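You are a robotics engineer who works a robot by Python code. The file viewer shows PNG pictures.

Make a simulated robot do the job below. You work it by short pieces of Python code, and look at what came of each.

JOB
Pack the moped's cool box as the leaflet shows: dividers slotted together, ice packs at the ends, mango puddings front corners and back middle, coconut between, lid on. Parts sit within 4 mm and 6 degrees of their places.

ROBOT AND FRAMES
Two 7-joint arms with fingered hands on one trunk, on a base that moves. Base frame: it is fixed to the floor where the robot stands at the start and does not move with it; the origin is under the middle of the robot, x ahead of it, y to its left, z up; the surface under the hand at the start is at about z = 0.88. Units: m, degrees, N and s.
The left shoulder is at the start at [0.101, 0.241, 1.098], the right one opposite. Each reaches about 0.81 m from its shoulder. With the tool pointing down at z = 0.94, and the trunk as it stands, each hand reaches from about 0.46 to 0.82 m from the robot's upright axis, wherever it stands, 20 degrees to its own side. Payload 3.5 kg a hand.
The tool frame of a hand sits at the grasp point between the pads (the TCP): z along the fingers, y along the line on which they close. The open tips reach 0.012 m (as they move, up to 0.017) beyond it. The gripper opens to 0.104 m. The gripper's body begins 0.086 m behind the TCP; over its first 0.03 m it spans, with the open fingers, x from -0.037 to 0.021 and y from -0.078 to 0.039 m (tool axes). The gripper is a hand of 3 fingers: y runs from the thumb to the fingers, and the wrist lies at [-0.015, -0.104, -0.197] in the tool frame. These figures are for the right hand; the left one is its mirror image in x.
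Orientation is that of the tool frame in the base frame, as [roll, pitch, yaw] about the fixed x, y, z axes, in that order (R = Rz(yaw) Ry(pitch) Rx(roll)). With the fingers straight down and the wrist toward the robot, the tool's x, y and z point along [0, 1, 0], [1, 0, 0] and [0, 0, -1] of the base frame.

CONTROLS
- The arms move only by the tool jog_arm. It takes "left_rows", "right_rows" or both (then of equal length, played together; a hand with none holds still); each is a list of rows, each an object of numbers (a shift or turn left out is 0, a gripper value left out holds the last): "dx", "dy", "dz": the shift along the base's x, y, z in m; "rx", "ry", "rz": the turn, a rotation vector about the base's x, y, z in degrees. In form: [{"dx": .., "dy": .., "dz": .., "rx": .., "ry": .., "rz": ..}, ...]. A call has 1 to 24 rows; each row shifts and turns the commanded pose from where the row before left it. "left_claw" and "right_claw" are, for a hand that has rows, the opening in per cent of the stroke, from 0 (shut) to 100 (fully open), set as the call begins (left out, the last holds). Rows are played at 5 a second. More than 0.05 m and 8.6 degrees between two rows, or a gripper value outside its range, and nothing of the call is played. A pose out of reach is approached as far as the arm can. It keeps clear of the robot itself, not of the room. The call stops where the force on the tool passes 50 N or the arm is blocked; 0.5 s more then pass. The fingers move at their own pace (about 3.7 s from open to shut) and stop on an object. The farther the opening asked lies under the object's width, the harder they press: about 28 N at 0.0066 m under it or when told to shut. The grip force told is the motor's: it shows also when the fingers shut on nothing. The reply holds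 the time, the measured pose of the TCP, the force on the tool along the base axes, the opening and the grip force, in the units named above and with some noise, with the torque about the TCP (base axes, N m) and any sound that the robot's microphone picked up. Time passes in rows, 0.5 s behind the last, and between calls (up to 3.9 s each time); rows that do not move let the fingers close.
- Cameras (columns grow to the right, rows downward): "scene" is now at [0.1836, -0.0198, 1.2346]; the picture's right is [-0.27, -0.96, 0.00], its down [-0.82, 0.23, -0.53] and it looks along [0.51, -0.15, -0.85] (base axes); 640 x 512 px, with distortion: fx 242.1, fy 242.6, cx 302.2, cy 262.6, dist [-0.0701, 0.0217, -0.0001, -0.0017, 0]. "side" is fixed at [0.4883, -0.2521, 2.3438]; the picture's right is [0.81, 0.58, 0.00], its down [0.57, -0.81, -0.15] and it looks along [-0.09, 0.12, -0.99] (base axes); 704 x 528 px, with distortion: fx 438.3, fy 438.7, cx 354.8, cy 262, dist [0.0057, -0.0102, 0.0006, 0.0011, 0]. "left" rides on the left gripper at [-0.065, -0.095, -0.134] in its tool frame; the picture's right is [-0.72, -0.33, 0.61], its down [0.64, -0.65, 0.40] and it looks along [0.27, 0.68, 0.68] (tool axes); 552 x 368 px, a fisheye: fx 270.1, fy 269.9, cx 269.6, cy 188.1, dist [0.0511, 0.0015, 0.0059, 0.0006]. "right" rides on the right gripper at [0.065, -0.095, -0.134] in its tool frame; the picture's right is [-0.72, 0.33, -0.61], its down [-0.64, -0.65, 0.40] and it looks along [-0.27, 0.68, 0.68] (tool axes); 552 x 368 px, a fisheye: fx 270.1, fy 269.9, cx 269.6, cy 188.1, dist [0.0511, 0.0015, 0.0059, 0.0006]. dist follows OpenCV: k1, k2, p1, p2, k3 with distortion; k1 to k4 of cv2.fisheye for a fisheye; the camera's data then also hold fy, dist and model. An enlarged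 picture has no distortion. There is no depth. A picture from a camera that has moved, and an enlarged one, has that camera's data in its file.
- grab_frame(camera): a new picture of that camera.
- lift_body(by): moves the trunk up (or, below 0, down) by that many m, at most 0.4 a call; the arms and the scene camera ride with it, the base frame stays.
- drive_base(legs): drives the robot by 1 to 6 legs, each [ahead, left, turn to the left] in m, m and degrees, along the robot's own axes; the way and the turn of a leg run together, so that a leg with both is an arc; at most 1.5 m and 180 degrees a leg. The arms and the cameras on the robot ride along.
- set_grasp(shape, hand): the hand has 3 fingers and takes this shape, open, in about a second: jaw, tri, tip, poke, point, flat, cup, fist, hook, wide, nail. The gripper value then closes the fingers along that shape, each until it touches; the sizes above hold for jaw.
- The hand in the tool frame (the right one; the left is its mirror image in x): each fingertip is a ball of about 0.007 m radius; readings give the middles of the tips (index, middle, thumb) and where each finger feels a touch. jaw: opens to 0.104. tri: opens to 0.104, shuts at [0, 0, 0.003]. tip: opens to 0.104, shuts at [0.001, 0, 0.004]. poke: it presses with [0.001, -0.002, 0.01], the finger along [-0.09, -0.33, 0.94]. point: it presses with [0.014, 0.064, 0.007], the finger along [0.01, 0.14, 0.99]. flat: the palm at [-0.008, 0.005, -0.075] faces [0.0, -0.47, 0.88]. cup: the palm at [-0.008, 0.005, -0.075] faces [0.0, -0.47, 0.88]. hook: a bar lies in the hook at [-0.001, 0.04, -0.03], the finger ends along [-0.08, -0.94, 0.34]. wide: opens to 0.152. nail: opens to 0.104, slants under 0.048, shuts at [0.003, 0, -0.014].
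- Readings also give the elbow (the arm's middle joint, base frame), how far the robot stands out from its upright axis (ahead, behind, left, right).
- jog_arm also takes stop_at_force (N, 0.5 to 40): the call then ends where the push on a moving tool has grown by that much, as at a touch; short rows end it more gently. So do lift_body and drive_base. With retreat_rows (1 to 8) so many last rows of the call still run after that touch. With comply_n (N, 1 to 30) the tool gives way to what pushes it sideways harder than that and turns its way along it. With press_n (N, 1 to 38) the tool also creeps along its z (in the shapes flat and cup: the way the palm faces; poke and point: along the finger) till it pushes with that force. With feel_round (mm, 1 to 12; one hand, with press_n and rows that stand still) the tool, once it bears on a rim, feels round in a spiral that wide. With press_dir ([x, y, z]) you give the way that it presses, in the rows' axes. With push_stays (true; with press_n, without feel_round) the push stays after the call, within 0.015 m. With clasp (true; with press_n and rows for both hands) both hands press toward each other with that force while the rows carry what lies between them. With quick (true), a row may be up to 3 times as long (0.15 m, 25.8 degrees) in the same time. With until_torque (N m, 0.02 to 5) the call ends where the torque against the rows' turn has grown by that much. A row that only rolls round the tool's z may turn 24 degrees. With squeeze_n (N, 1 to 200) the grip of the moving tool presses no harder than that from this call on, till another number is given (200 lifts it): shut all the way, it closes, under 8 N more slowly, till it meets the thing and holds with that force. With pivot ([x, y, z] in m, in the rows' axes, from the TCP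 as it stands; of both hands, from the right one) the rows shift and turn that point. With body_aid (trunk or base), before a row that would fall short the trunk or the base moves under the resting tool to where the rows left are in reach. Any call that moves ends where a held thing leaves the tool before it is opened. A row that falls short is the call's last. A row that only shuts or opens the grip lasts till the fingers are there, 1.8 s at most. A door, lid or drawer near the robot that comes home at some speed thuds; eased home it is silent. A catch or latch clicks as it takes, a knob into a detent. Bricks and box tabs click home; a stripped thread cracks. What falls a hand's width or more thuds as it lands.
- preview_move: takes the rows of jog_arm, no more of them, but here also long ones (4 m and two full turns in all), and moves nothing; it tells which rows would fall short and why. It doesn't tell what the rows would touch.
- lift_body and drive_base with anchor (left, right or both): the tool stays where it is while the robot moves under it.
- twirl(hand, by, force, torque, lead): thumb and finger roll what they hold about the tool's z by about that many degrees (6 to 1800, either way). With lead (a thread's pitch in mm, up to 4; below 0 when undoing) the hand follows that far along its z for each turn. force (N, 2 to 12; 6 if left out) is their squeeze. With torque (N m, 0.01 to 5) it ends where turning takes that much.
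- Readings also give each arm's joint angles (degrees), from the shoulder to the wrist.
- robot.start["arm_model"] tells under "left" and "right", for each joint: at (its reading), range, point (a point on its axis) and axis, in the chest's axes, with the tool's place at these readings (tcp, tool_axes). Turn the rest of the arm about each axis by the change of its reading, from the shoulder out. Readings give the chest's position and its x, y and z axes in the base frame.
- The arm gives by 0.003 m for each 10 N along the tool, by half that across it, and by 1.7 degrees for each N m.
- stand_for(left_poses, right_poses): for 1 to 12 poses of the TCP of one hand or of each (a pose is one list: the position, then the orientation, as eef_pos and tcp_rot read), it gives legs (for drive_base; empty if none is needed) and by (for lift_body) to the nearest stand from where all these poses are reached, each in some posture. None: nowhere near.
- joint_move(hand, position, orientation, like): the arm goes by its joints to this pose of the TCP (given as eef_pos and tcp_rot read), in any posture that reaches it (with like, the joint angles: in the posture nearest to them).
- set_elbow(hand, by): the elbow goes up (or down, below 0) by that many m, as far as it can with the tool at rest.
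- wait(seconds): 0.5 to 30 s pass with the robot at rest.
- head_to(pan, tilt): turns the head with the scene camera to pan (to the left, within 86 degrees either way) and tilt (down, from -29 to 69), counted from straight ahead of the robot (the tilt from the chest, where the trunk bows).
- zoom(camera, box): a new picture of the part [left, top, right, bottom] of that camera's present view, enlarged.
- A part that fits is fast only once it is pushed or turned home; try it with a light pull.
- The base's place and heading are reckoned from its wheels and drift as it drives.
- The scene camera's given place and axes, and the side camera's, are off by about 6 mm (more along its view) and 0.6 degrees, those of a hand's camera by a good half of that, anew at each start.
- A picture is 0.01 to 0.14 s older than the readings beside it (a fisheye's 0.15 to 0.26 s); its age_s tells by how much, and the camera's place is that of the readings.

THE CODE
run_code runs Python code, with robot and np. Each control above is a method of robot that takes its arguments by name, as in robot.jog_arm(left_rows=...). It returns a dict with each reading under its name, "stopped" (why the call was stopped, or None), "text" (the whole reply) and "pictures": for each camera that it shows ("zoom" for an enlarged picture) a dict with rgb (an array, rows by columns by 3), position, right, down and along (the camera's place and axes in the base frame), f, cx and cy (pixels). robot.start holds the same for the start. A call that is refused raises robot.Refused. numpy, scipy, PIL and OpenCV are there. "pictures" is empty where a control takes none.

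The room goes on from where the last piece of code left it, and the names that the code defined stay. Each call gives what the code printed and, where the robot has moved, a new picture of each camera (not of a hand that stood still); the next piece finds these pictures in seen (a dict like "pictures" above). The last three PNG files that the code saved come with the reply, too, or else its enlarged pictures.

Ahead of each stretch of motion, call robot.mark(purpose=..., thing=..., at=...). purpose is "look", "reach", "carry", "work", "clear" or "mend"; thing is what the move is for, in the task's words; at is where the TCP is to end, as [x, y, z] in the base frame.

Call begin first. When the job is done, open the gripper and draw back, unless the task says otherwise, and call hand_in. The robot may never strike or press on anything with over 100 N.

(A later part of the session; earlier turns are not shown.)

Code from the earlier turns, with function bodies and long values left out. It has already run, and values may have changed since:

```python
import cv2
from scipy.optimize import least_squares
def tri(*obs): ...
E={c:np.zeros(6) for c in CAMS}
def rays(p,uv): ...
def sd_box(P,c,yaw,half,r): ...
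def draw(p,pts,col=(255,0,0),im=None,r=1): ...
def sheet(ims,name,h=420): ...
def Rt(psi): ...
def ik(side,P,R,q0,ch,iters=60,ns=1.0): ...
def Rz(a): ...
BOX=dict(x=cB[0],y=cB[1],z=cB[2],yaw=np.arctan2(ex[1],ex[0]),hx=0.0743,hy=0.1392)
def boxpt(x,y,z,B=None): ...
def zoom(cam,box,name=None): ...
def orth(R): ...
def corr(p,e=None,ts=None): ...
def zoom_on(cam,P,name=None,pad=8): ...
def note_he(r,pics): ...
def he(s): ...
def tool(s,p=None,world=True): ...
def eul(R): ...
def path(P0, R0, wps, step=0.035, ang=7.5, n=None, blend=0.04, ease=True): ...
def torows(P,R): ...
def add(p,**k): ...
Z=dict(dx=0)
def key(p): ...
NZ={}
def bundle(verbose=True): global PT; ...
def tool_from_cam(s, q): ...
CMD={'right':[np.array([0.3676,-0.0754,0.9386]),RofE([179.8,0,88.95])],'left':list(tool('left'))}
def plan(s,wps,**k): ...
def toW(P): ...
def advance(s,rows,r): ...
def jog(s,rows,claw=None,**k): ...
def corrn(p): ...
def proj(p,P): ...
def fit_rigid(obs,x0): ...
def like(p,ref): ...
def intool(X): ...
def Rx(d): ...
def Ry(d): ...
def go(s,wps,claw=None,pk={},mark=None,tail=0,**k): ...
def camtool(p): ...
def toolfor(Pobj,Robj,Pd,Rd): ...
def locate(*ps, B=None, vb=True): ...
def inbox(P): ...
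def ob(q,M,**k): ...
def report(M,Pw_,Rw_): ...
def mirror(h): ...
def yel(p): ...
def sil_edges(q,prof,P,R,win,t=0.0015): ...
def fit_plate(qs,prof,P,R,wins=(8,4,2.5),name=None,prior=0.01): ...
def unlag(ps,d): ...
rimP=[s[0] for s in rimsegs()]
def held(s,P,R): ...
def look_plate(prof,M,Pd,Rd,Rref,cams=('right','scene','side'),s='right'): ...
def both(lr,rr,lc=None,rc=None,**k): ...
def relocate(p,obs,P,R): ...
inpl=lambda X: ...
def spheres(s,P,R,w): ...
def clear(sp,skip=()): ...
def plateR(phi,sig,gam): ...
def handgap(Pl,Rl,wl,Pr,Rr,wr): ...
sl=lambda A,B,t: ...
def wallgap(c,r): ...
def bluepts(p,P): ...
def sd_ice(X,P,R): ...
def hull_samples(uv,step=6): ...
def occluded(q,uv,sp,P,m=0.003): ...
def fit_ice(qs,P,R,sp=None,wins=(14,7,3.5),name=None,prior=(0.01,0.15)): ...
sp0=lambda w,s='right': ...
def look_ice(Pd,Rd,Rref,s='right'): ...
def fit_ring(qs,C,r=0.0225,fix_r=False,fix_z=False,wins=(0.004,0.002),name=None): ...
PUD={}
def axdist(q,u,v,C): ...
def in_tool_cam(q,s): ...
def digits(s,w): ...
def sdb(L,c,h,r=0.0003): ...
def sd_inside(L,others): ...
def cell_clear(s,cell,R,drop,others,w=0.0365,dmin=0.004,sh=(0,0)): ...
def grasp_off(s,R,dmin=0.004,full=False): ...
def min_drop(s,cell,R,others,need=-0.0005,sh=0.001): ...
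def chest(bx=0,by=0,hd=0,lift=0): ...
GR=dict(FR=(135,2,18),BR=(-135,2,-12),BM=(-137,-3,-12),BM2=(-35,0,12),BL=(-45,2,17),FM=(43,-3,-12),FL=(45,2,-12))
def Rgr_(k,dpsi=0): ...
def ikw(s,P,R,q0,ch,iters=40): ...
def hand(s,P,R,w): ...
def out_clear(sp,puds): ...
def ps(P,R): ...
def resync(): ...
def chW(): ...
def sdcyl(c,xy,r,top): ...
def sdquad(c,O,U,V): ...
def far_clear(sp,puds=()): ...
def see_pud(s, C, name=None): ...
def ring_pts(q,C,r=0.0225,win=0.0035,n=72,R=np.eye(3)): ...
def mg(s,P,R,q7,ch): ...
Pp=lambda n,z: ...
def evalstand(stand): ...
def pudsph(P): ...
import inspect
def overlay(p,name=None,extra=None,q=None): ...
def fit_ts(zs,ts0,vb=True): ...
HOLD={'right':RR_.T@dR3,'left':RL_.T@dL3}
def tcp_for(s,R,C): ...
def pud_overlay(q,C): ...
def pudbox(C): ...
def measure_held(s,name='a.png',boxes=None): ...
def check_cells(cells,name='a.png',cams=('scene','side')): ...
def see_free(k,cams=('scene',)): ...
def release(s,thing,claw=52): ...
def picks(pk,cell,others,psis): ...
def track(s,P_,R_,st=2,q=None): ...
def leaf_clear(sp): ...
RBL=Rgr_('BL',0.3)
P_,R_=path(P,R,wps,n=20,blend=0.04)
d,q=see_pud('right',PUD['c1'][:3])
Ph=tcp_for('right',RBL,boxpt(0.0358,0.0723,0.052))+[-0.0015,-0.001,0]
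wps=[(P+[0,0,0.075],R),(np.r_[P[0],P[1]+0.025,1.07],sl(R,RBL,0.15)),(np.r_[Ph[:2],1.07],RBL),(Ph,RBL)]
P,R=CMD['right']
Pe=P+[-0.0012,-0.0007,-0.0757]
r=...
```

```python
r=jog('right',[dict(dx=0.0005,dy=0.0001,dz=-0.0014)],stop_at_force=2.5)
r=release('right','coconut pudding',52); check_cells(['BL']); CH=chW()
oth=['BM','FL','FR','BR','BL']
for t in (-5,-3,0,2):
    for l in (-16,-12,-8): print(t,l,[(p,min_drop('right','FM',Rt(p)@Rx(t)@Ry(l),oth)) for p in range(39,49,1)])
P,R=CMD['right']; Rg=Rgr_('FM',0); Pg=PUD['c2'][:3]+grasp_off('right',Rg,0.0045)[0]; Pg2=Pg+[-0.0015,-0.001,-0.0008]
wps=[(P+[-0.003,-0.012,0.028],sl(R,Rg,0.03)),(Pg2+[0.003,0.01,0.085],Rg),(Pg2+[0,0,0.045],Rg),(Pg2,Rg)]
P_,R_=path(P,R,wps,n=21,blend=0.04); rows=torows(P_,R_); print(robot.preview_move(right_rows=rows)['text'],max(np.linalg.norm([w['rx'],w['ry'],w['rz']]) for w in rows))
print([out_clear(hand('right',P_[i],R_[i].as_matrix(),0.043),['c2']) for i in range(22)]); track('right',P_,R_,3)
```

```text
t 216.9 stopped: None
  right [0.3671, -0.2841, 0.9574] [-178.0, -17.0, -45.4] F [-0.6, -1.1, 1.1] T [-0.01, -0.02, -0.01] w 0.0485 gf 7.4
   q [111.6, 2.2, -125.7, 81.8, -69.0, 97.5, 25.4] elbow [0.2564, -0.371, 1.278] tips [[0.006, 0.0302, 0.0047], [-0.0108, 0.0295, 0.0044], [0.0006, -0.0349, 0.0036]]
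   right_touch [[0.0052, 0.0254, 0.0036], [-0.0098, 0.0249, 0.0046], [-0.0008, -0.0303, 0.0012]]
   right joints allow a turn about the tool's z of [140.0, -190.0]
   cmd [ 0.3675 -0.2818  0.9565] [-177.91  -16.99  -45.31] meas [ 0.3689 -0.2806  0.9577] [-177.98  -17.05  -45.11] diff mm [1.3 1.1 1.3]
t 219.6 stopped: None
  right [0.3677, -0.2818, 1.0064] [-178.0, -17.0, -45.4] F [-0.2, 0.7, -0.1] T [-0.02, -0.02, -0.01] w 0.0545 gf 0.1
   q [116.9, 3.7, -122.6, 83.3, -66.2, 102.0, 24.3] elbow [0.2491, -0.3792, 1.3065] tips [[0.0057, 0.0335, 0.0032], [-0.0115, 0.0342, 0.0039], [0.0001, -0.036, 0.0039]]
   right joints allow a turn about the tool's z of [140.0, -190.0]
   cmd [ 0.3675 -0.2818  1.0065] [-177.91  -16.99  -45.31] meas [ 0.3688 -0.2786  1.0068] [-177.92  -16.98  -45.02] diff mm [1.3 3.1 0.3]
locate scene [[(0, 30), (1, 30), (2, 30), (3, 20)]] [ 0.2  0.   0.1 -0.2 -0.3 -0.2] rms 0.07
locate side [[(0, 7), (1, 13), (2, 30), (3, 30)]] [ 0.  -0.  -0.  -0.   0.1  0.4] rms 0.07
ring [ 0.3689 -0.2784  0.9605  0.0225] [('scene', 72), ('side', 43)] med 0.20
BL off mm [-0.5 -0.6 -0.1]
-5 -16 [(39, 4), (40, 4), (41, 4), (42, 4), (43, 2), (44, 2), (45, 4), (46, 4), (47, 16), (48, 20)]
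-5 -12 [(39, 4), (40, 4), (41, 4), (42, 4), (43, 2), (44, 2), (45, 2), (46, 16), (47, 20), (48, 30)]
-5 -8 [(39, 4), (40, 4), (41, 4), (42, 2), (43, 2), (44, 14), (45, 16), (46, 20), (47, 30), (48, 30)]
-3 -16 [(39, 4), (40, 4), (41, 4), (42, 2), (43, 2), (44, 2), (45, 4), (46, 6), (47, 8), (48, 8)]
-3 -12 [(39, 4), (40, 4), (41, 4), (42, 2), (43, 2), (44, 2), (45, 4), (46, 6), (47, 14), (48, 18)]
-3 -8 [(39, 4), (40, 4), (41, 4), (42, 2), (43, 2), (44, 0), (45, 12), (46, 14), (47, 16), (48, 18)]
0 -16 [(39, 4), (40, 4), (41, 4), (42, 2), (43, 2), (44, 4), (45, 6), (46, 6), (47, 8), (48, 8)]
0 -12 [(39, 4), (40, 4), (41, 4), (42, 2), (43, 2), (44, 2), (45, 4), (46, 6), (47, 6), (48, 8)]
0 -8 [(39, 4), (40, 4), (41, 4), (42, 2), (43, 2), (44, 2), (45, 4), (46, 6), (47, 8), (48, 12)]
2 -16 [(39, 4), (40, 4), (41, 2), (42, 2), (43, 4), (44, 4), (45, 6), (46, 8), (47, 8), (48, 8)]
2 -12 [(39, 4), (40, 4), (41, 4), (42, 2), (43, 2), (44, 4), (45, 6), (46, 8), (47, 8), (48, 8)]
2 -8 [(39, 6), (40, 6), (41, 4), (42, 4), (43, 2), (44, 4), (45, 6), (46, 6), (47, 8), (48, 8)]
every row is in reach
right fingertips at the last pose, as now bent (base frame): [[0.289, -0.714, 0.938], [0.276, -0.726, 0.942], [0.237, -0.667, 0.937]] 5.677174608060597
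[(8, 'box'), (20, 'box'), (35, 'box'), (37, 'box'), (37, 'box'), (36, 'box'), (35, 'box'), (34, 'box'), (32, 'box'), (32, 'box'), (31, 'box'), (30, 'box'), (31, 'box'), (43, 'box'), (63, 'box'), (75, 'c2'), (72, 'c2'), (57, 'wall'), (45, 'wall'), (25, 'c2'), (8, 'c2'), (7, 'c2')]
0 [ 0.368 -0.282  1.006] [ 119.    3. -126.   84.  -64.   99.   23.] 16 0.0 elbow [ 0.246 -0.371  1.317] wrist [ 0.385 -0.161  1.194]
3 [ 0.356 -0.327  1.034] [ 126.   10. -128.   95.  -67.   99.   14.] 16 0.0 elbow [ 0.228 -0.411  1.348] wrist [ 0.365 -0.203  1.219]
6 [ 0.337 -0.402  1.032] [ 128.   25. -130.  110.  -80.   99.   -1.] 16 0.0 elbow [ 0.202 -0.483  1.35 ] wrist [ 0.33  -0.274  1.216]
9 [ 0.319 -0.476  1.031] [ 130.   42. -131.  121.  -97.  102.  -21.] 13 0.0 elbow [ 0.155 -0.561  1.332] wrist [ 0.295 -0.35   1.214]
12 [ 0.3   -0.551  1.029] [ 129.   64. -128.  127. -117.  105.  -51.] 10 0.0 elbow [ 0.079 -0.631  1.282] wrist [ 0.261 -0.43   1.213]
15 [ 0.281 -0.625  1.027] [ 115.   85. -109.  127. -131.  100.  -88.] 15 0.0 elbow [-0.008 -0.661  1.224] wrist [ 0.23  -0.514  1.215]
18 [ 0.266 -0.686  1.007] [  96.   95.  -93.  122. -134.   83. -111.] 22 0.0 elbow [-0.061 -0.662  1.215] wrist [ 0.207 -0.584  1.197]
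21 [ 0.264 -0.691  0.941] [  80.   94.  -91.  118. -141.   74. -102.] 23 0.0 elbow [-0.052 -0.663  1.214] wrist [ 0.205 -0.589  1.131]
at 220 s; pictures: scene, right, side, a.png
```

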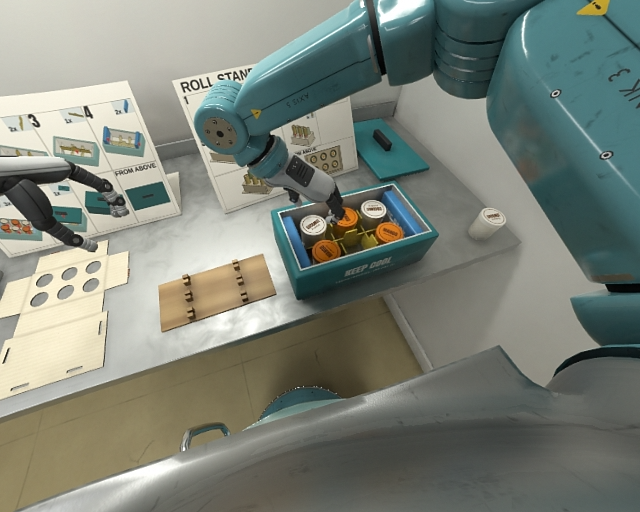

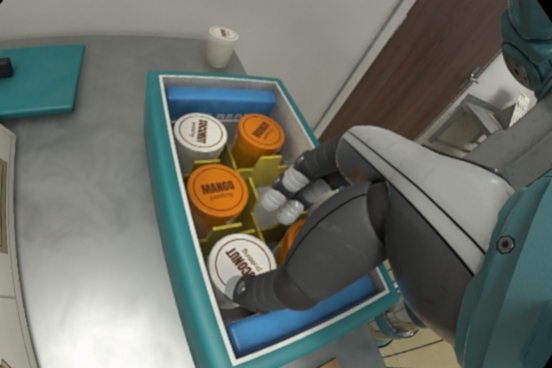

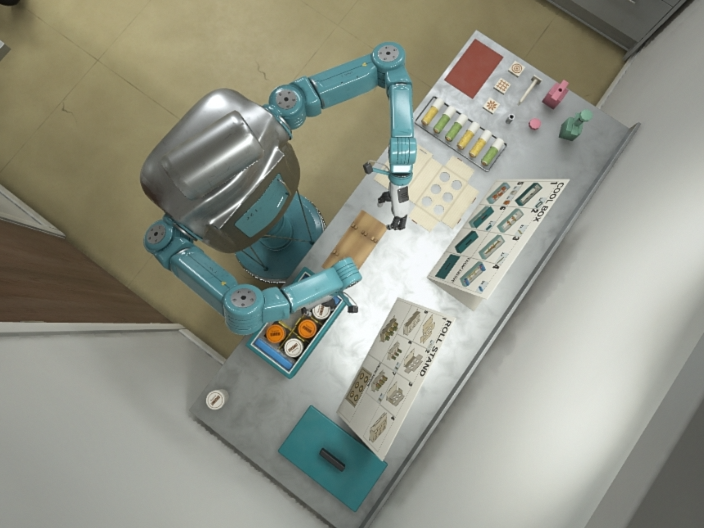

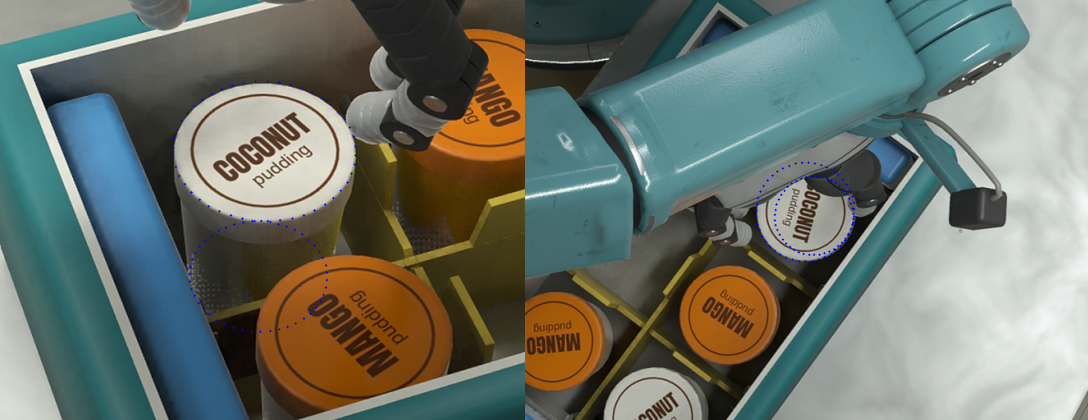

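```python
GR['FM']=(43,-1.5,-12)
Rg=Rgr_('FM',0); Pg=PUD['c2'][:3]+grasp_off('right',Rg,0.0045)[0]; Pg2=Pg+[-0.0015,-0.001,-0.0008]
wps=[(P+[-0.003,-0.012,0.028],sl(R,Rg,0.03)),(Pg2+[0.003,0.01,0.085],Rg),(Pg2+[0,0,0.045],Rg),(Pg2,Rg)]
r=go('right',wps,70,pk=dict(n=21,blend=0.04),mark=('reach','coconut pudding'),tail=2)
d,q=see_pud('right',PUD['c2'][:3],'a.png'); print(d,-grasp_off('right',Rg,0.0045)[0])
```

```text
t 224.5 stopped: None
  right [0.2615, -0.6911, 0.9411] [178.4, 11.8, 42.4] F [-0.6, 1.3, 0.1] T [0.0, 0.02, -0.03] w 0.074 gf 0.2
   q [119.4, 94.1, -128.8, 117.8, -140.4, 75.4, -105.1] elbow [-0.0596, -0.666, 1.2004] tips [[0.0064, 0.0438, 0.004], [-0.0107, 0.0421, 0.0038], [-0.0006, -0.0459, 0.0025]]
   left_mean force [-0.23, -0.12, -0.16]
   right_mean force [0.13, 0.07, -0.02]
   right joints allow a turn about the tool's z of [300.0, -40.0]
   cmd [ 0.2646 -0.6907  0.942 ] [178.47  12.    42.68] meas [ 0.2644 -0.6886  0.9408] [178.42  11.96  42.84] diff mm [-0.2  2.1 -1.1]
ring [-0.0013 -0.0036  0.0044  0.0225] [('right', 48)] med 0.17
[-0.0013 -0.0036  0.0044] [-0.0022 -0.0021  0.004 ]
at 225 s; pictures: scene, right, side, a.png
```

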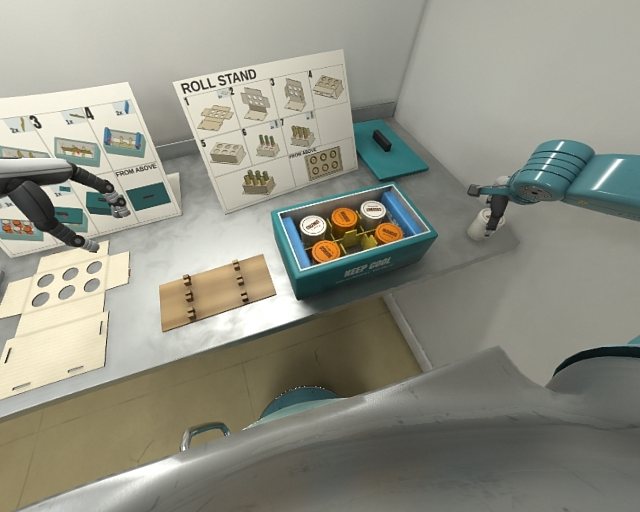

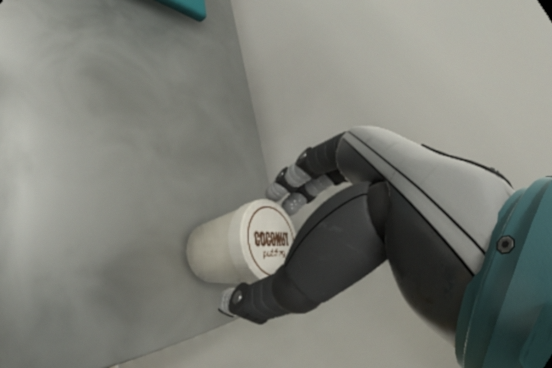

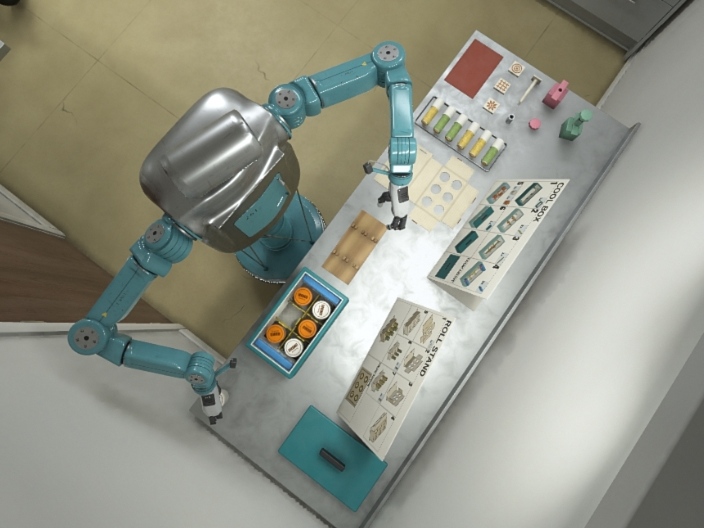

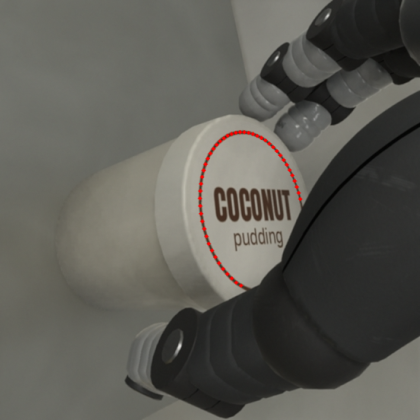

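```python
r=jog('right',[dict(dx=0.0009,dy=-0.0014,dz=0.001)]+[Z]*5,0,squeeze_n=8)
d,q=see_pud('right',PUD['c2'][:3]); HOLD['right']=tool('right')[1].T@d; print(HOLD['right'])
RFM=Rgr_('FM',0); P,R=CMD['right']; CH=chW()
Ph=tcp_for('right',RFM,boxpt(-0.0357,0,0.052))+[-0.001,-0.001,0]
wps=[(P+[0,0.005,0.04],R),(np.r_[P[0]+0.01,P[1]+0.12,1.068],R),(np.r_[Ph[:2],1.068],RFM),(Ph,RFM)]
P_,R_=path(P,R,wps,n=20,blend=0.04); print(robot.preview_move(right_rows=torows(P_,R_))['text'])
print([out_clear(pudsph(p),[])[0] for p in P_]); track('right',P_,R_,4)
lidP=[np.array([0.66+a,-0.628+b,0.9]) for a in(-.16,.16) for b in(-.095,.095)]
zl_sc=zoom_on('scene',lidP,'a.png'); zl_sd=zoom_on('side',lidP,'b.png'); z=zoom_on('scene',rimP); locate(z); z=zoom_on('side',rimP); locate(z)
```

```text
t 226.2 stopped: None
  right [0.2629, -0.6929, 0.9421] [178.4, 11.8, 42.4] F [0.8, 0.2, -0.5] T [0.02, 0.0, 0.01] w 0.0497 gf 7.8
   q [119.5, 94.1, -128.6, 117.6, -140.2, 75.3, -105.5] elbow [-0.0596, -0.666, 1.2004] tips [[0.0056, 0.0316, 0.004], [-0.011, 0.03, 0.0048], [-0.0004, -0.0349, 0.0033]]
   left_mean force [0.13, 0.05, -0.15]
   right_mean force [0.05, -0.09, 0.05]
   right_touch [[0.0049, 0.0259, 0.0038], [-0.0084, 0.0256, 0.0026], [0.0012, -0.0293, 0.0035]]
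   right joints allow a turn about the tool's z of [300.0, -40.0]
   cmd [ 0.2655 -0.6921  0.943 ] [178.47  12.    42.68] meas [ 0.2648 -0.6897  0.9419] [178.48  11.85  42.84] diff mm [-0.7  2.4 -1. ]
ring [-0.0032 -0.0013  0.0031  0.0225] [('right', 46)] med 0.07
[-0.0038 -0.0012 -0.0024]
every row is in reach
right fingertips at the last pose, as now bent (base frame): [[0.323, -0.37, 1.027], [0.31, -0.38, 1.03], [0.274, -0.325, 1.027]]
[59, 60, 65, 79, 97, 100, 82, 67, 54, 39, 23, 13, 11, 11, 11, 11, 11, 11, 5, -14, -25]
0 [ 0.265 -0.692  0.943] [  86.   93.  -96.  117. -139.   74. -104.] 25 0.0 elbow [-0.05  -0.663  1.214] wrist [ 0.21  -0.594  1.136]
4 [ 0.268 -0.654  1.008] [  88.   92.  -85.  124. -132.   88. -106.] 20 0.0 elbow [-0.045 -0.663  1.219] wrist [ 0.213 -0.556  1.201]
8 [ 0.275 -0.578  1.062] [ 105.   82.  -91.  132. -124.  105.  -98.] 10 0.0 elbow [ 0.006 -0.659  1.229] wrist [ 0.219 -0.481  1.255]
12 [ 0.284 -0.488  1.068] [ 133.   62. -122.  135. -110.  103.  -74.] 9 0.0 elbow [ 0.081 -0.623  1.306] wrist [ 0.229 -0.39   1.261]
16 [ 0.294 -0.395  1.068] [ 137.   38. -125.  132.  -96.   96.  -57.] 12 0.0 elbow [ 0.15  -0.539  1.37 ] wrist [ 0.238 -0.297  1.261]
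20 [ 0.299 -0.35   1.032] [ 130.   27. -124.  128.  -96.   94.  -47.] 16 0.0 elbow [ 0.191 -0.49   1.362] wrist [ 0.243 -0.252  1.225]
locate scene [[(0, 30), (1, 30), (2, 30), (3, 30)]] [ 0.3  0.2 -0.1  0.  -0.5 -0.3] rms 0.07
locate side [[(0, 30), (1, 30), (2, 30), (3, 30)]] [ 0.  -0.   0.  -0.   0.1  0.4] rms 0.05
at 226 s; pictures: scene, right, side, a.png, b.png
```

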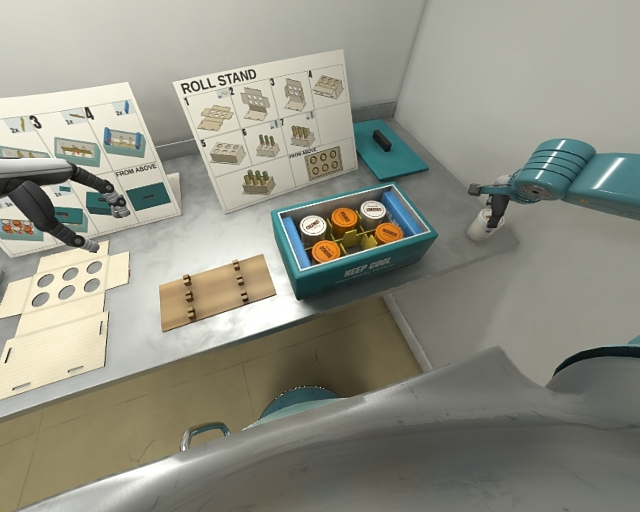

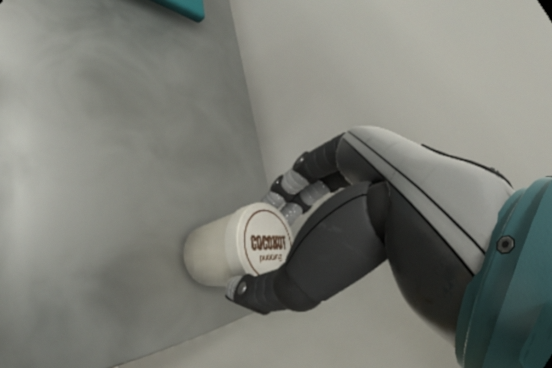

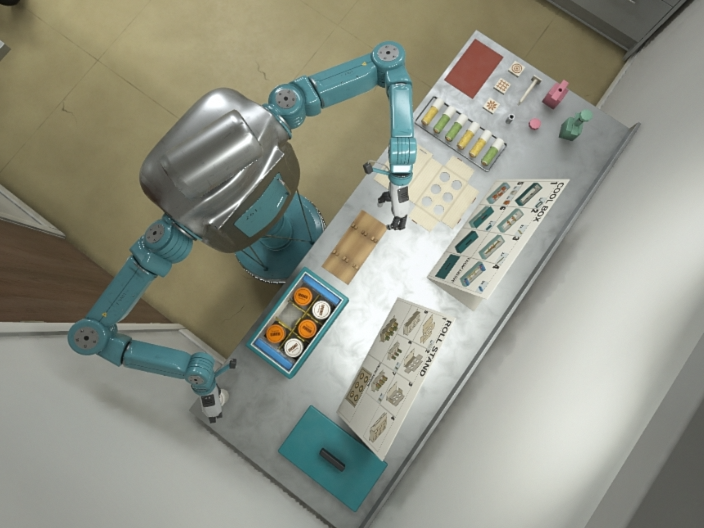

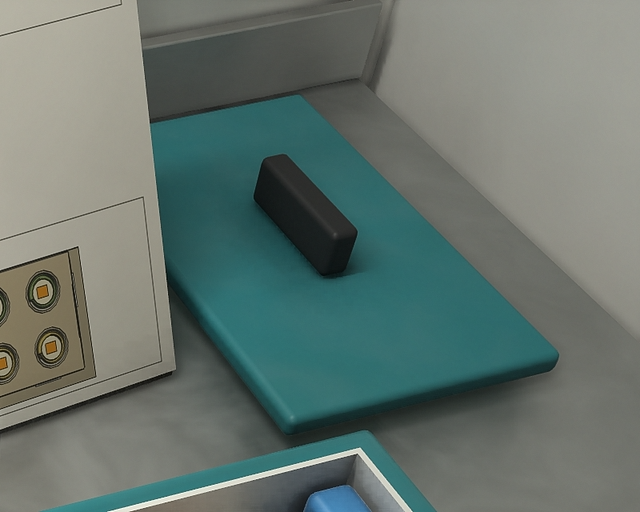

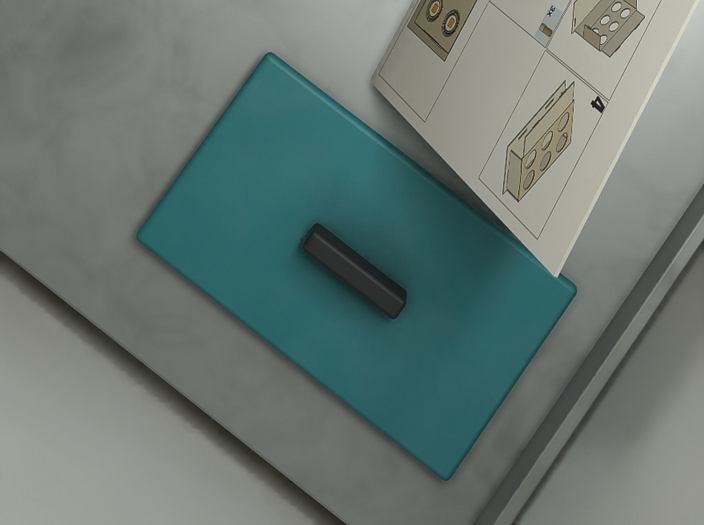

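```python
wps=[(P+[0,0.005,0.04],R),(np.r_[P[0]+0.01,P[1]+0.115,1.071],R),(np.r_[Ph[:2],1.071],RFM),(Ph,RFM)]
r=go('right',wps,pk=dict(n=20,blend=0.04),mark=('carry','coconut pudding'),tail=2)
x,y=measure_held('right',boxes=[[0,50,200,368],[120,60,340,368]])
```

```text
t 230.7 stopped: None
  right [0.298, -0.3517, 1.0294] [178.4, 11.8, 42.4] F [0.3, -0.6, -1.1] T [0.02, 0.0, 0.01] w 0.0491 gf 8.1
   q [123.7, 29.5, -117.7, 128.7, -98.8, 100.5, -47.4] elbow [0.2009, -0.5057, 1.3325] tips [[0.0065, 0.0299, 0.0036], [-0.011, 0.03, 0.0048], [-0.0004, -0.0349, 0.0033]]
   left_mean force [-0.01, -0.09, 0.24]
   right_mean force [-0.07, -0.27, -1.44]
   right_touch [[0.0046, 0.0251, 0.0046], [-0.0102, 0.0258, 0.003], [0.0008, -0.0294, 0.0025]]
   right joints allow a turn about the tool's z of [250.0, -90.0]
   cmd [ 0.2987 -0.3497  1.0317] [178.47  12.    42.68] meas [ 0.2985 -0.3488  1.0291] [178.4   11.92  42.91] diff mm [-0.2  0.9 -2.6]
locate right [[(0, 30), (1, 15), (3, 24)], [(1, 12), (2, 4), (3, 27)]] [ 0.5 -0.7 -1.3 -1.8  0.1  2. ] rms 0.05
ring [ 0.2957 -0.3494  1.0335  0.0225] [('right', 47)] med 0.22
 hand cam: in box [-0.0365  0.0006  0.0507]  expected [-0.0367 -0.001   0.052 ]
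ring [-0.003  -0.001   0.0036  0.0225] [('right', 46)] med 0.22
 in hand [-3.5 -1.3 -3. ] [-3.8 -1.2 -2.4]
locate scene [[(0, 30), (1, 30), (2, 30), (3, 17)]] [ 0.3  0.1  0.   0.  -0.4 -0.3] rms 0.08
ring [ 0.2957 -0.3492  1.0337  0.0225] [('right', 47), ('scene', 43)] med 0.23
 all cams: in box [-0.0364  0.0008  0.051 ]
at 231 s; pictures: scene, right, side, a.png
```

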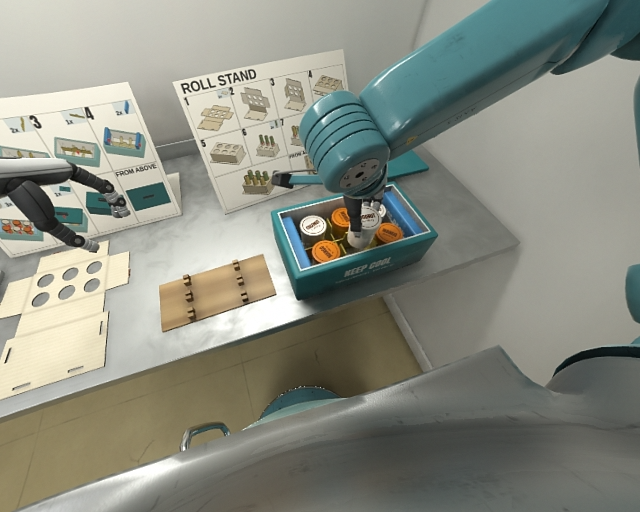

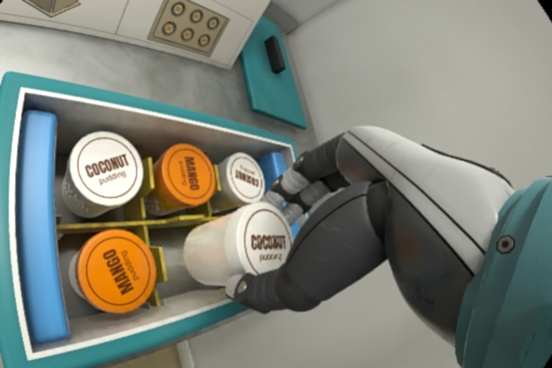

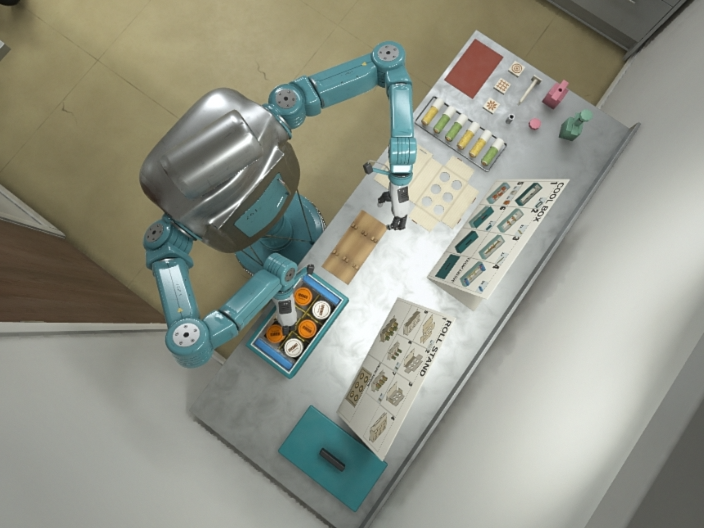

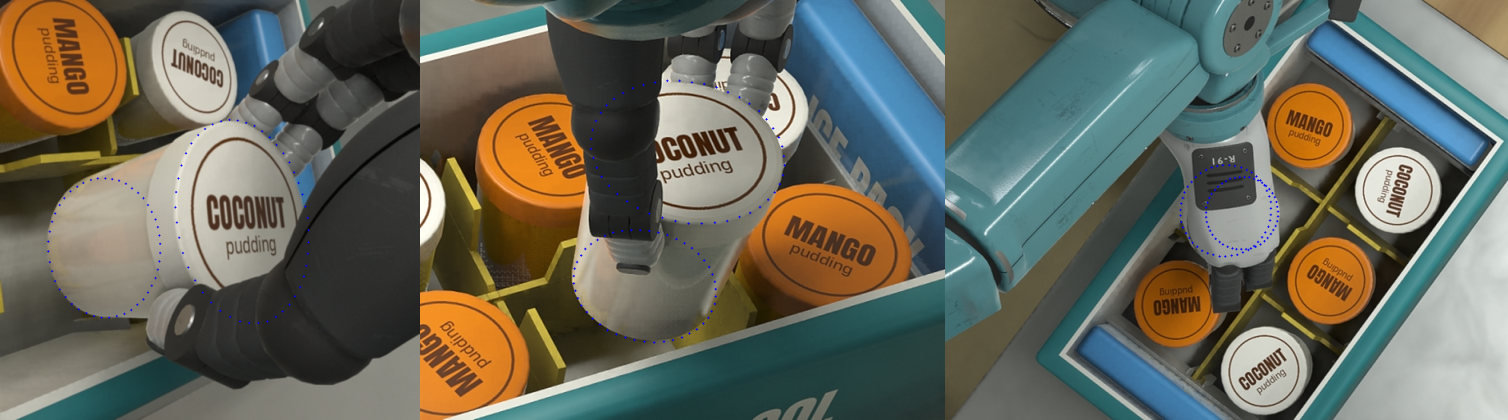

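```python
zl_r=zoom_on('right',lidP); nzr=NZ[key(zl_r)] if key(zl_r) in NZ else None
P,R=CMD['right']; Pe=P+[0.0008,-0.0008,-0.0742]
r=go('right',[(P+[0.0008,-0.0008,-0.02],R),(Pe,R)],pk=dict(n=12,blend=0.01),mark=('carry','coconut pudding'),stop_at_force=2.5)
x,y=measure_held('right',boxes=[[0,0,200,368],[120,0,350,368]])
```

```text
t 234.3 stopped: None
  right [0.2991, -0.3517, 0.9567] [178.4, 11.8, 42.4] F [0.4, -0.2, -0.8] T [0.02, 0.02, -0.03] w 0.0491 gf 8.1
   q [114.0, 26.7, -123.7, 126.6, -109.0, 97.1, -41.5] elbow [0.2206, -0.4958, 1.2895] tips [[0.0065, 0.0299, 0.0036], [-0.011, 0.03, 0.0048], [-0.0004, -0.0349, 0.0033]]
   right_touch [[0.0051, 0.0258, 0.0039], [-0.0103, 0.0247, 0.0027], [0.0005, -0.0294, 0.0036]]
   right joints allow a turn about the tool's z of [250.0, -100.0]
   cmd [ 0.2995 -0.3505  0.9575] [178.47  12.    42.68] meas [ 0.3006 -0.3488  0.9567] [178.38  11.84  42.74] diff mm [ 1.1  1.7 -0.8]
locate right [[(0, 27), (1, 10), (3, 27)], [(1, 6), (3, 27)]] [ 1.2  1.2 -0.8 -0.7 -0.2  0. ] rms 0.17
ring [ 0.2971 -0.3504  0.9611  0.0225] [('right', 47)] med 0.43
 hand cam: in box [-0.035  -0.0004 -0.0217]  expected [-0.0359 -0.0018 -0.0222]
ring [-0.003  -0.0012  0.0034  0.0225] [('right', 47)] med 0.42
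 in hand [-3.6 -1.  -2.7] [-3.8 -1.2 -2.4]
locate scene [[(0, 23), (1, 30), (2, 25), (3, 5)]] [ 0.2  0.1 -0.  -0.1 -0.3 -0.2] rms 0.07
ring [ 0.2969 -0.3498  0.9615  0.0225] [('right', 46), ('scene', 38)] med 0.49
 all cams: in box [-0.0353  0.0002 -0.0213]
at 234 s; pictures: scene, right, side, a.png
```

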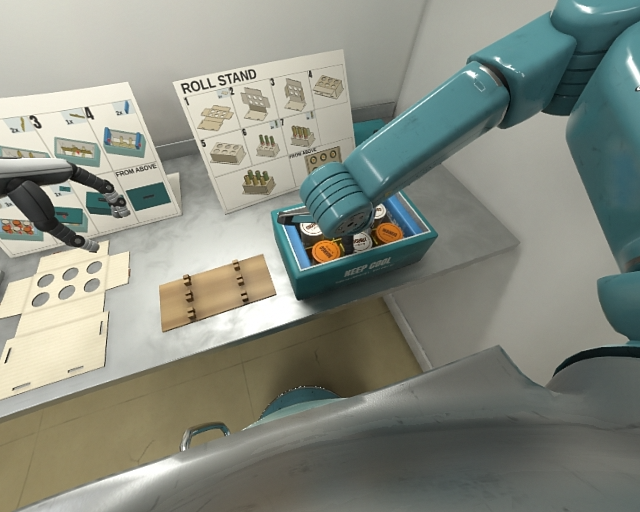

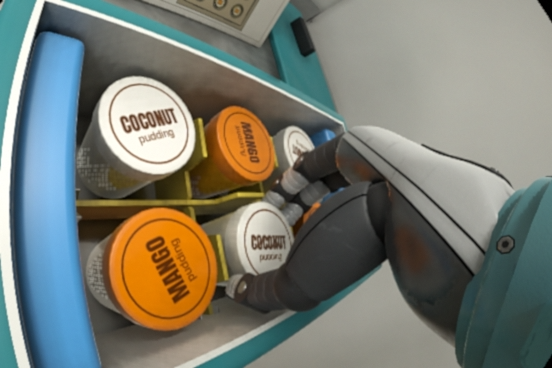

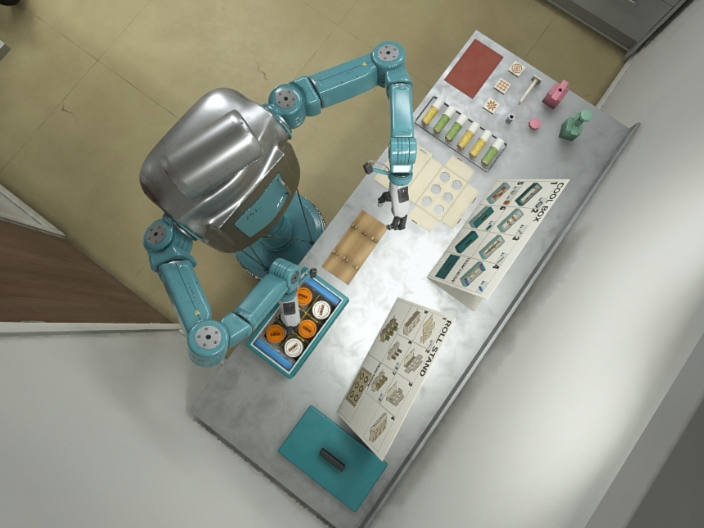

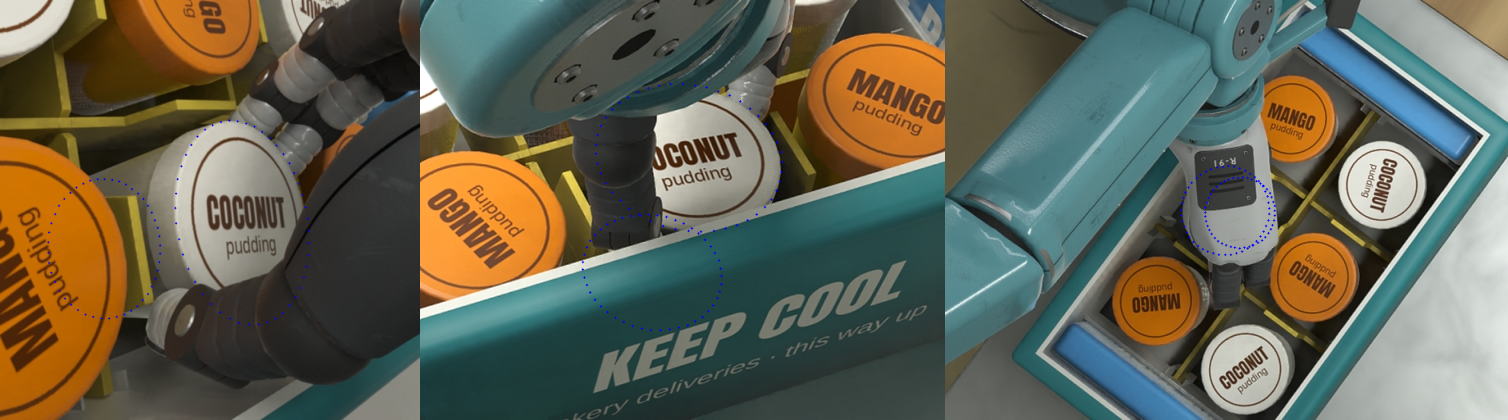

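```python
r=jog('right',[dict(dx=-0.0004,dz=-0.0009)],stop_at_force=2.5)
r=release('right','coconut pudding',52.5); check_cells(['FM'],cams=('scene',)); CH=chW()
```

```text
t 234.6 stopped: None
  right [0.2991, -0.3518, 0.9566] [178.4, 11.8, 42.4] F [0.1, 0.2, 0.6] T [-0.01, 0.02, -0.03] w 0.0491 gf 7.7
   q [114.0, 26.8, -123.7, 126.7, -109.1, 97.1, -41.5] elbow [0.2206, -0.4958, 1.2895] tips [[0.0065, 0.0299, 0.0036], [-0.011, 0.03, 0.0048], [-0.0004, -0.0349, 0.0033]]
   right_touch [[0.0058, 0.0255, 0.0039], [-0.0103, 0.0248, 0.0023], [0.0005, -0.0292, 0.0032]]
   right joints allow a turn about the tool's z of [250.0, -100.0]
   cmd [ 0.2991 -0.3505  0.9566] [178.47  12.    42.68] meas [ 0.3006 -0.3489  0.9567] [178.39  11.83  42.76] diff mm [1.5 1.6 0.1]
t 236.9 stopped: None
  right [0.2973, -0.3515, 1.0053] [178.4, 11.8, 42.4] F [-0.6, -0.4, 0.3] T [0.05, -0.01, 0.01] w 0.0548 gf 0.0
   q [121.1, 28.8, -120.2, 128.9, -102.0, 99.0, -45.0] elbow [0.2073, -0.5034, 1.3212] tips [[0.0063, 0.0336, 0.0036], [-0.0114, 0.0342, 0.0041], [0.0001, -0.0362, 0.003]]
   right joints allow a turn about the tool's z of [250.0, -90.0]
   cmd [ 0.2991 -0.3505  1.0066] [178.47  12.    42.68] meas [ 0.2973 -0.3491  1.0051] [178.43  11.88  42.9 ] diff mm [-1.7  1.4 -1.5]
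locate scene [[(0, 30), (1, 30), (2, 30), (3, 13)]] [ 0.2 -0.  -0.1 -0.3 -0.3 -0.3] rms 0.06
ring [ 0.2972 -0.3503  0.9601  0.0225] [('scene', 56)] med 0.08
FM off mm [ 1.6 -0.3 -0.5]
at 237 s; pictures: scene, right, side, a.png
```

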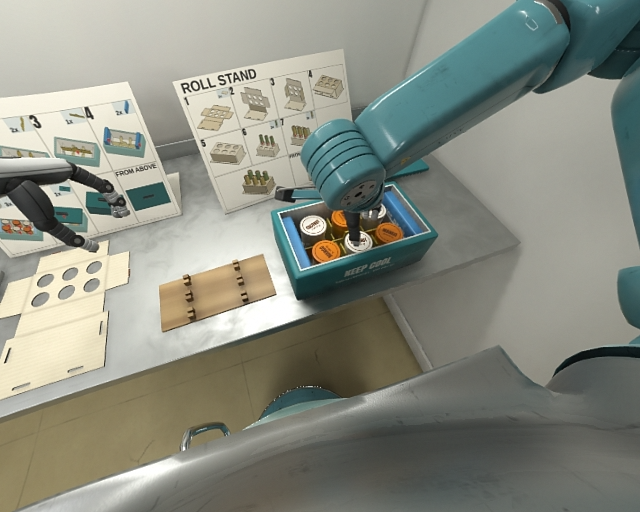

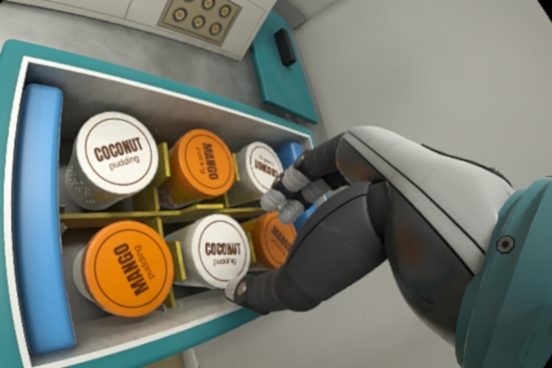

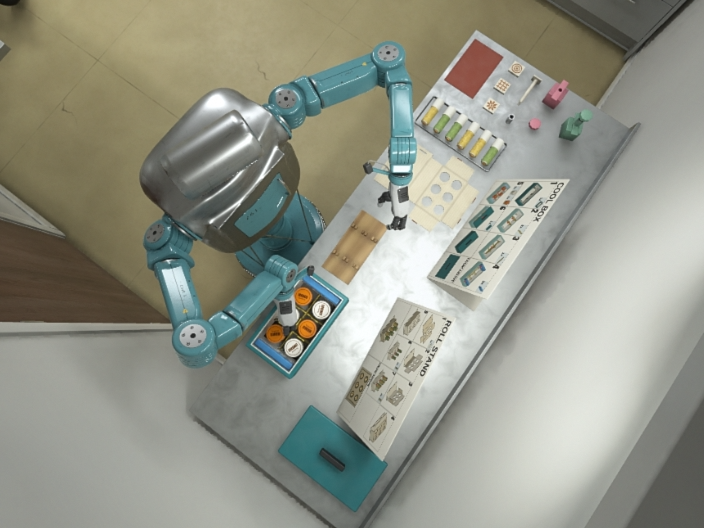

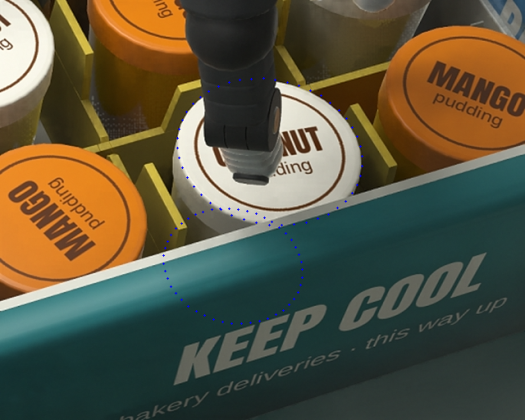

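```python
from scipy.spatial import ConvexHull
zs=[zoom('right',b) for b in ([0,20,200,368],[120,20,340,368])]; locate(*zs); zr=zoom_on('right',lidP)
QL=[corrn(zl_sc),corrn(zl_sd),corr(zr,E['right']+NZ[key(zs[0])])]
def sil_res(q,pts,C,R,h,rad):
    # signed distance (m) of pixel rays from a rounded box outline
    o,d=rays(q,pts); d=d/np.linalg.norm(d,axis=1)[:,None]; ol=(o-C)@R; dl=d@R; h=np.array(h)-rad
    lo=np.zeros(len(d)); hi=lo+2.0
    def f(t):
        a=np.abs(ol+dl*t[:,None])-h; return np.linalg.norm(np.maximum(a,0),axis=1)+np.minimum(a.max(1),0)
    for _ in range(40):
        m1=lo+(hi-lo)*0.382; m2=lo+(hi-lo)*0.618; k=f(m1)<f(m2); hi=np.where(k,m2,hi); lo=np.where(k,lo,m1)
    return f((lo+hi)/2)-rad
def lid_edges(q,Ch,Cp):
    im=cv2.GaussianBlur(q['rgb'],(0,0),1.0).astype(float); t=(im[...,1]+im[...,2])/2-im[...,0]; m=(t>0.27*im[...,1]).astype(np.uint8)
    m=cv2.morphologyEx(m,cv2.MORPH_OPEN,np.ones((5,5)))
    cs,hi=cv2.findContours(m,cv2.RETR_CCOMP,cv2.CHAIN_APPROX_NONE); u=tuple(float(v) for v in proj(q,[Ch])[0]); u2=tuple(float(v) for v in proj(q,[Cp])[0])
    H=[c for c,h in zip(cs,hi[0]) if h[3]>=0 and cv2.pointPolygonTest(c,u,False)>0]; O=[c for c,h in zip(cs,hi[0]) if h[3]<0 and cv2.pointPolygonTest(c,u2,False)>0]
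    return (H[0][::4,0].astype(float) if H else np.zeros((0,2))),(O[0][::8,0].astype(float) if O else np.zeros((0,2)))
ED=[lid_edges(q,[0.664,-0.628,0.918],[0.56,-0.628,0.9]) for q in QL]
def lid_rs(x):
    R=Rz(x[2]); r=[]
    for q,(h,o) in zip(QL,ED):
        if len(h): r.append(sil_res(q,h,np.array([x[0],x[1],(x[3]+x[4])/2]),R,[x[5],x[6],(x[4]-x[3])/2],0.004)/0.0005)
        if len(o): r.append(sil_res(q,o,np.array([x[0],x[1],x[3]-x[7]/2]),R,[x[8],x[9],x[7]/2],0.004)/0.0005)
    return np.concatenate(r)
s=least_squares(lid_rs,[0.664,-0.628,-0.017,0.902,0.93,0.04,0.01,0.012,0.151,0.0865],loss='cauchy',x_scale=0.002,diff_step=1e-4); LIDX=s.x; print(np.round(s.x,4),np.degrees(s.x[2]),np.median(np.abs(s.fun)))
sheet([draw(q,np.r_[h,o],r=1) for q,(h,o) in zip(QL,ED)],'a.png')
```

```text
locate right [[(0, 30), (1, 14), (3, 27)], [(1, 10), (3, 28)]] [-2.3 -0.4  2.1 -1.6 -1.8  1.6] rms 0.07
[ 0.6628 -0.6298 -0.0122  0.9027  0.9308  0.0442  0.0076  0.0137  0.1508  0.0865] -0.6968287004618204 0.7102979892431694
at 237 s; pictures: a.png
```

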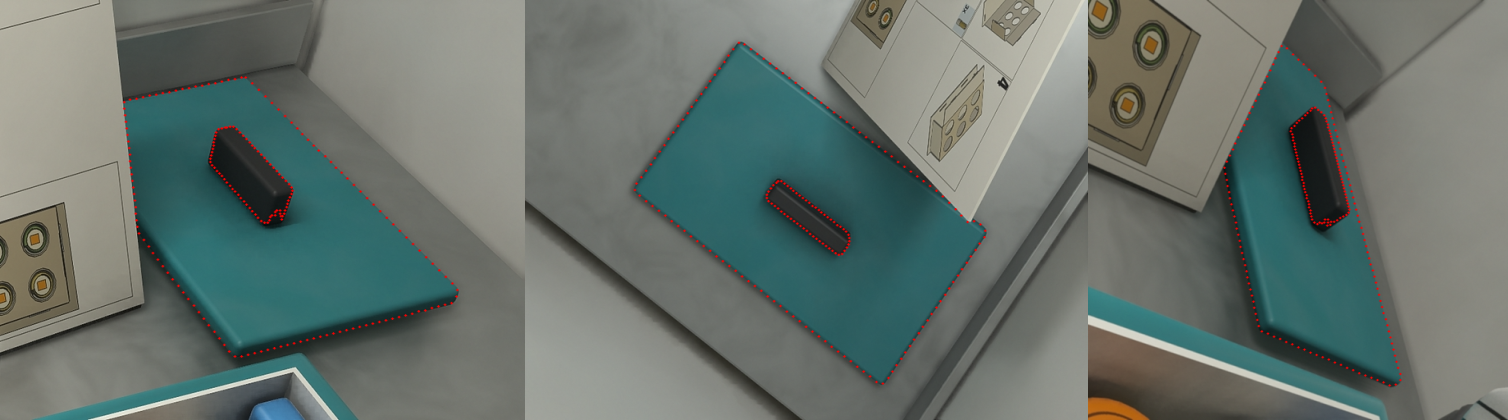

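```python
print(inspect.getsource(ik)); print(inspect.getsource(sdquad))
print(tri([corrn(zl_sc),corrn(zl_sd)],[[175,371],[374,82]]) if True else 0)
LC=np.array([0.6628,-0.6298,0.918]); LY=-0.7; BC=boxpt(0,0,0.028)
LEAF=([0.59,-0.517,0.88],[-0.06,0.415,0],[0.146,0.021,0.264])
def armsph(pts):
    c=np.r_[np.linspace(pts[1],pts[3],8),np.linspace(pts[3],pts[5],10)]; r=np.r_[[0.055]*7,0.065,0.065,[0.045]*8,0.055]; return c,r
def lid_env(sp):
    c,r=sp; d=dict(leaf=sdquad(c,*LEAF),wall=c[:,1]+0.787,box=sd_box(c,np.array([BOX['x'],BOX['y'],0.932]),BOX['yaw'],[0.0865,0.151,0.051],0.002))
    k=min(d,key=lambda k:(d[k]-r).min()); return round(float((d[k]-r).min())*1000),k
def ev(P,R,q7,ch):
    q,m,e,pts=ikw('right',P,R,[100,60,-100,90,-80,70,q7],ch)
    if e>0.001: return (-99,)
    a=armsph(pts); h=hand('right',P,R,0.028); return round(m),lid_env((np.r_[a[0],h[0]],np.r_[a[1],h[1]]))
for l in (10,15,20,25,30):
    R=Rt(LY)@Ry(l); print(l,(R@[-0.015,-0.104,-0.197]).round(3),lid_env(hand('right',LC,R,0.028)),[(t,lid_env(hand('right',LC,Rt(180+LY)@Ry(-l)@Rx(t),0.028))) for t in (0,8)])
```

```text
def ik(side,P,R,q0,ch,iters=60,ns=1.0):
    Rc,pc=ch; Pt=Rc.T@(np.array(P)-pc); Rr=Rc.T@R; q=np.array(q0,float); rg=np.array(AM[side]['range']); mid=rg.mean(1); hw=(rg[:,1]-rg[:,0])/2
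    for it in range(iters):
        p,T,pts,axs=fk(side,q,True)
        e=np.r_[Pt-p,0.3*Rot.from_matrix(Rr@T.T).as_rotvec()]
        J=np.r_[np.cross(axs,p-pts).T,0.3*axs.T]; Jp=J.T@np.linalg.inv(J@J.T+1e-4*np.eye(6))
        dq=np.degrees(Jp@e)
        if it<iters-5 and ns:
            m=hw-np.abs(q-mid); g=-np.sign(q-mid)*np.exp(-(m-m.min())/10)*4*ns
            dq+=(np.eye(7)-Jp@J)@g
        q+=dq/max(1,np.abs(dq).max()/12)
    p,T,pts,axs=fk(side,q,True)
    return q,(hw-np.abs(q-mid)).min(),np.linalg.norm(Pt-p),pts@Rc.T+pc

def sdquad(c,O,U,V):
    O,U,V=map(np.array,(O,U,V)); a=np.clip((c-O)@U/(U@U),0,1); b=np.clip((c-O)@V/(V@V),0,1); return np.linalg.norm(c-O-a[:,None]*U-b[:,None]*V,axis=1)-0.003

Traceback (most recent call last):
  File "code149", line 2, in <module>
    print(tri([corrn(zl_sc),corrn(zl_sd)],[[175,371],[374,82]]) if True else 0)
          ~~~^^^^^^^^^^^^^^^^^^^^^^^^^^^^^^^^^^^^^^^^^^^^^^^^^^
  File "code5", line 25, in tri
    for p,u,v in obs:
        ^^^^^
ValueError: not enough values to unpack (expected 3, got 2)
at 237 s; pictures: none, as the robot has not moved
```

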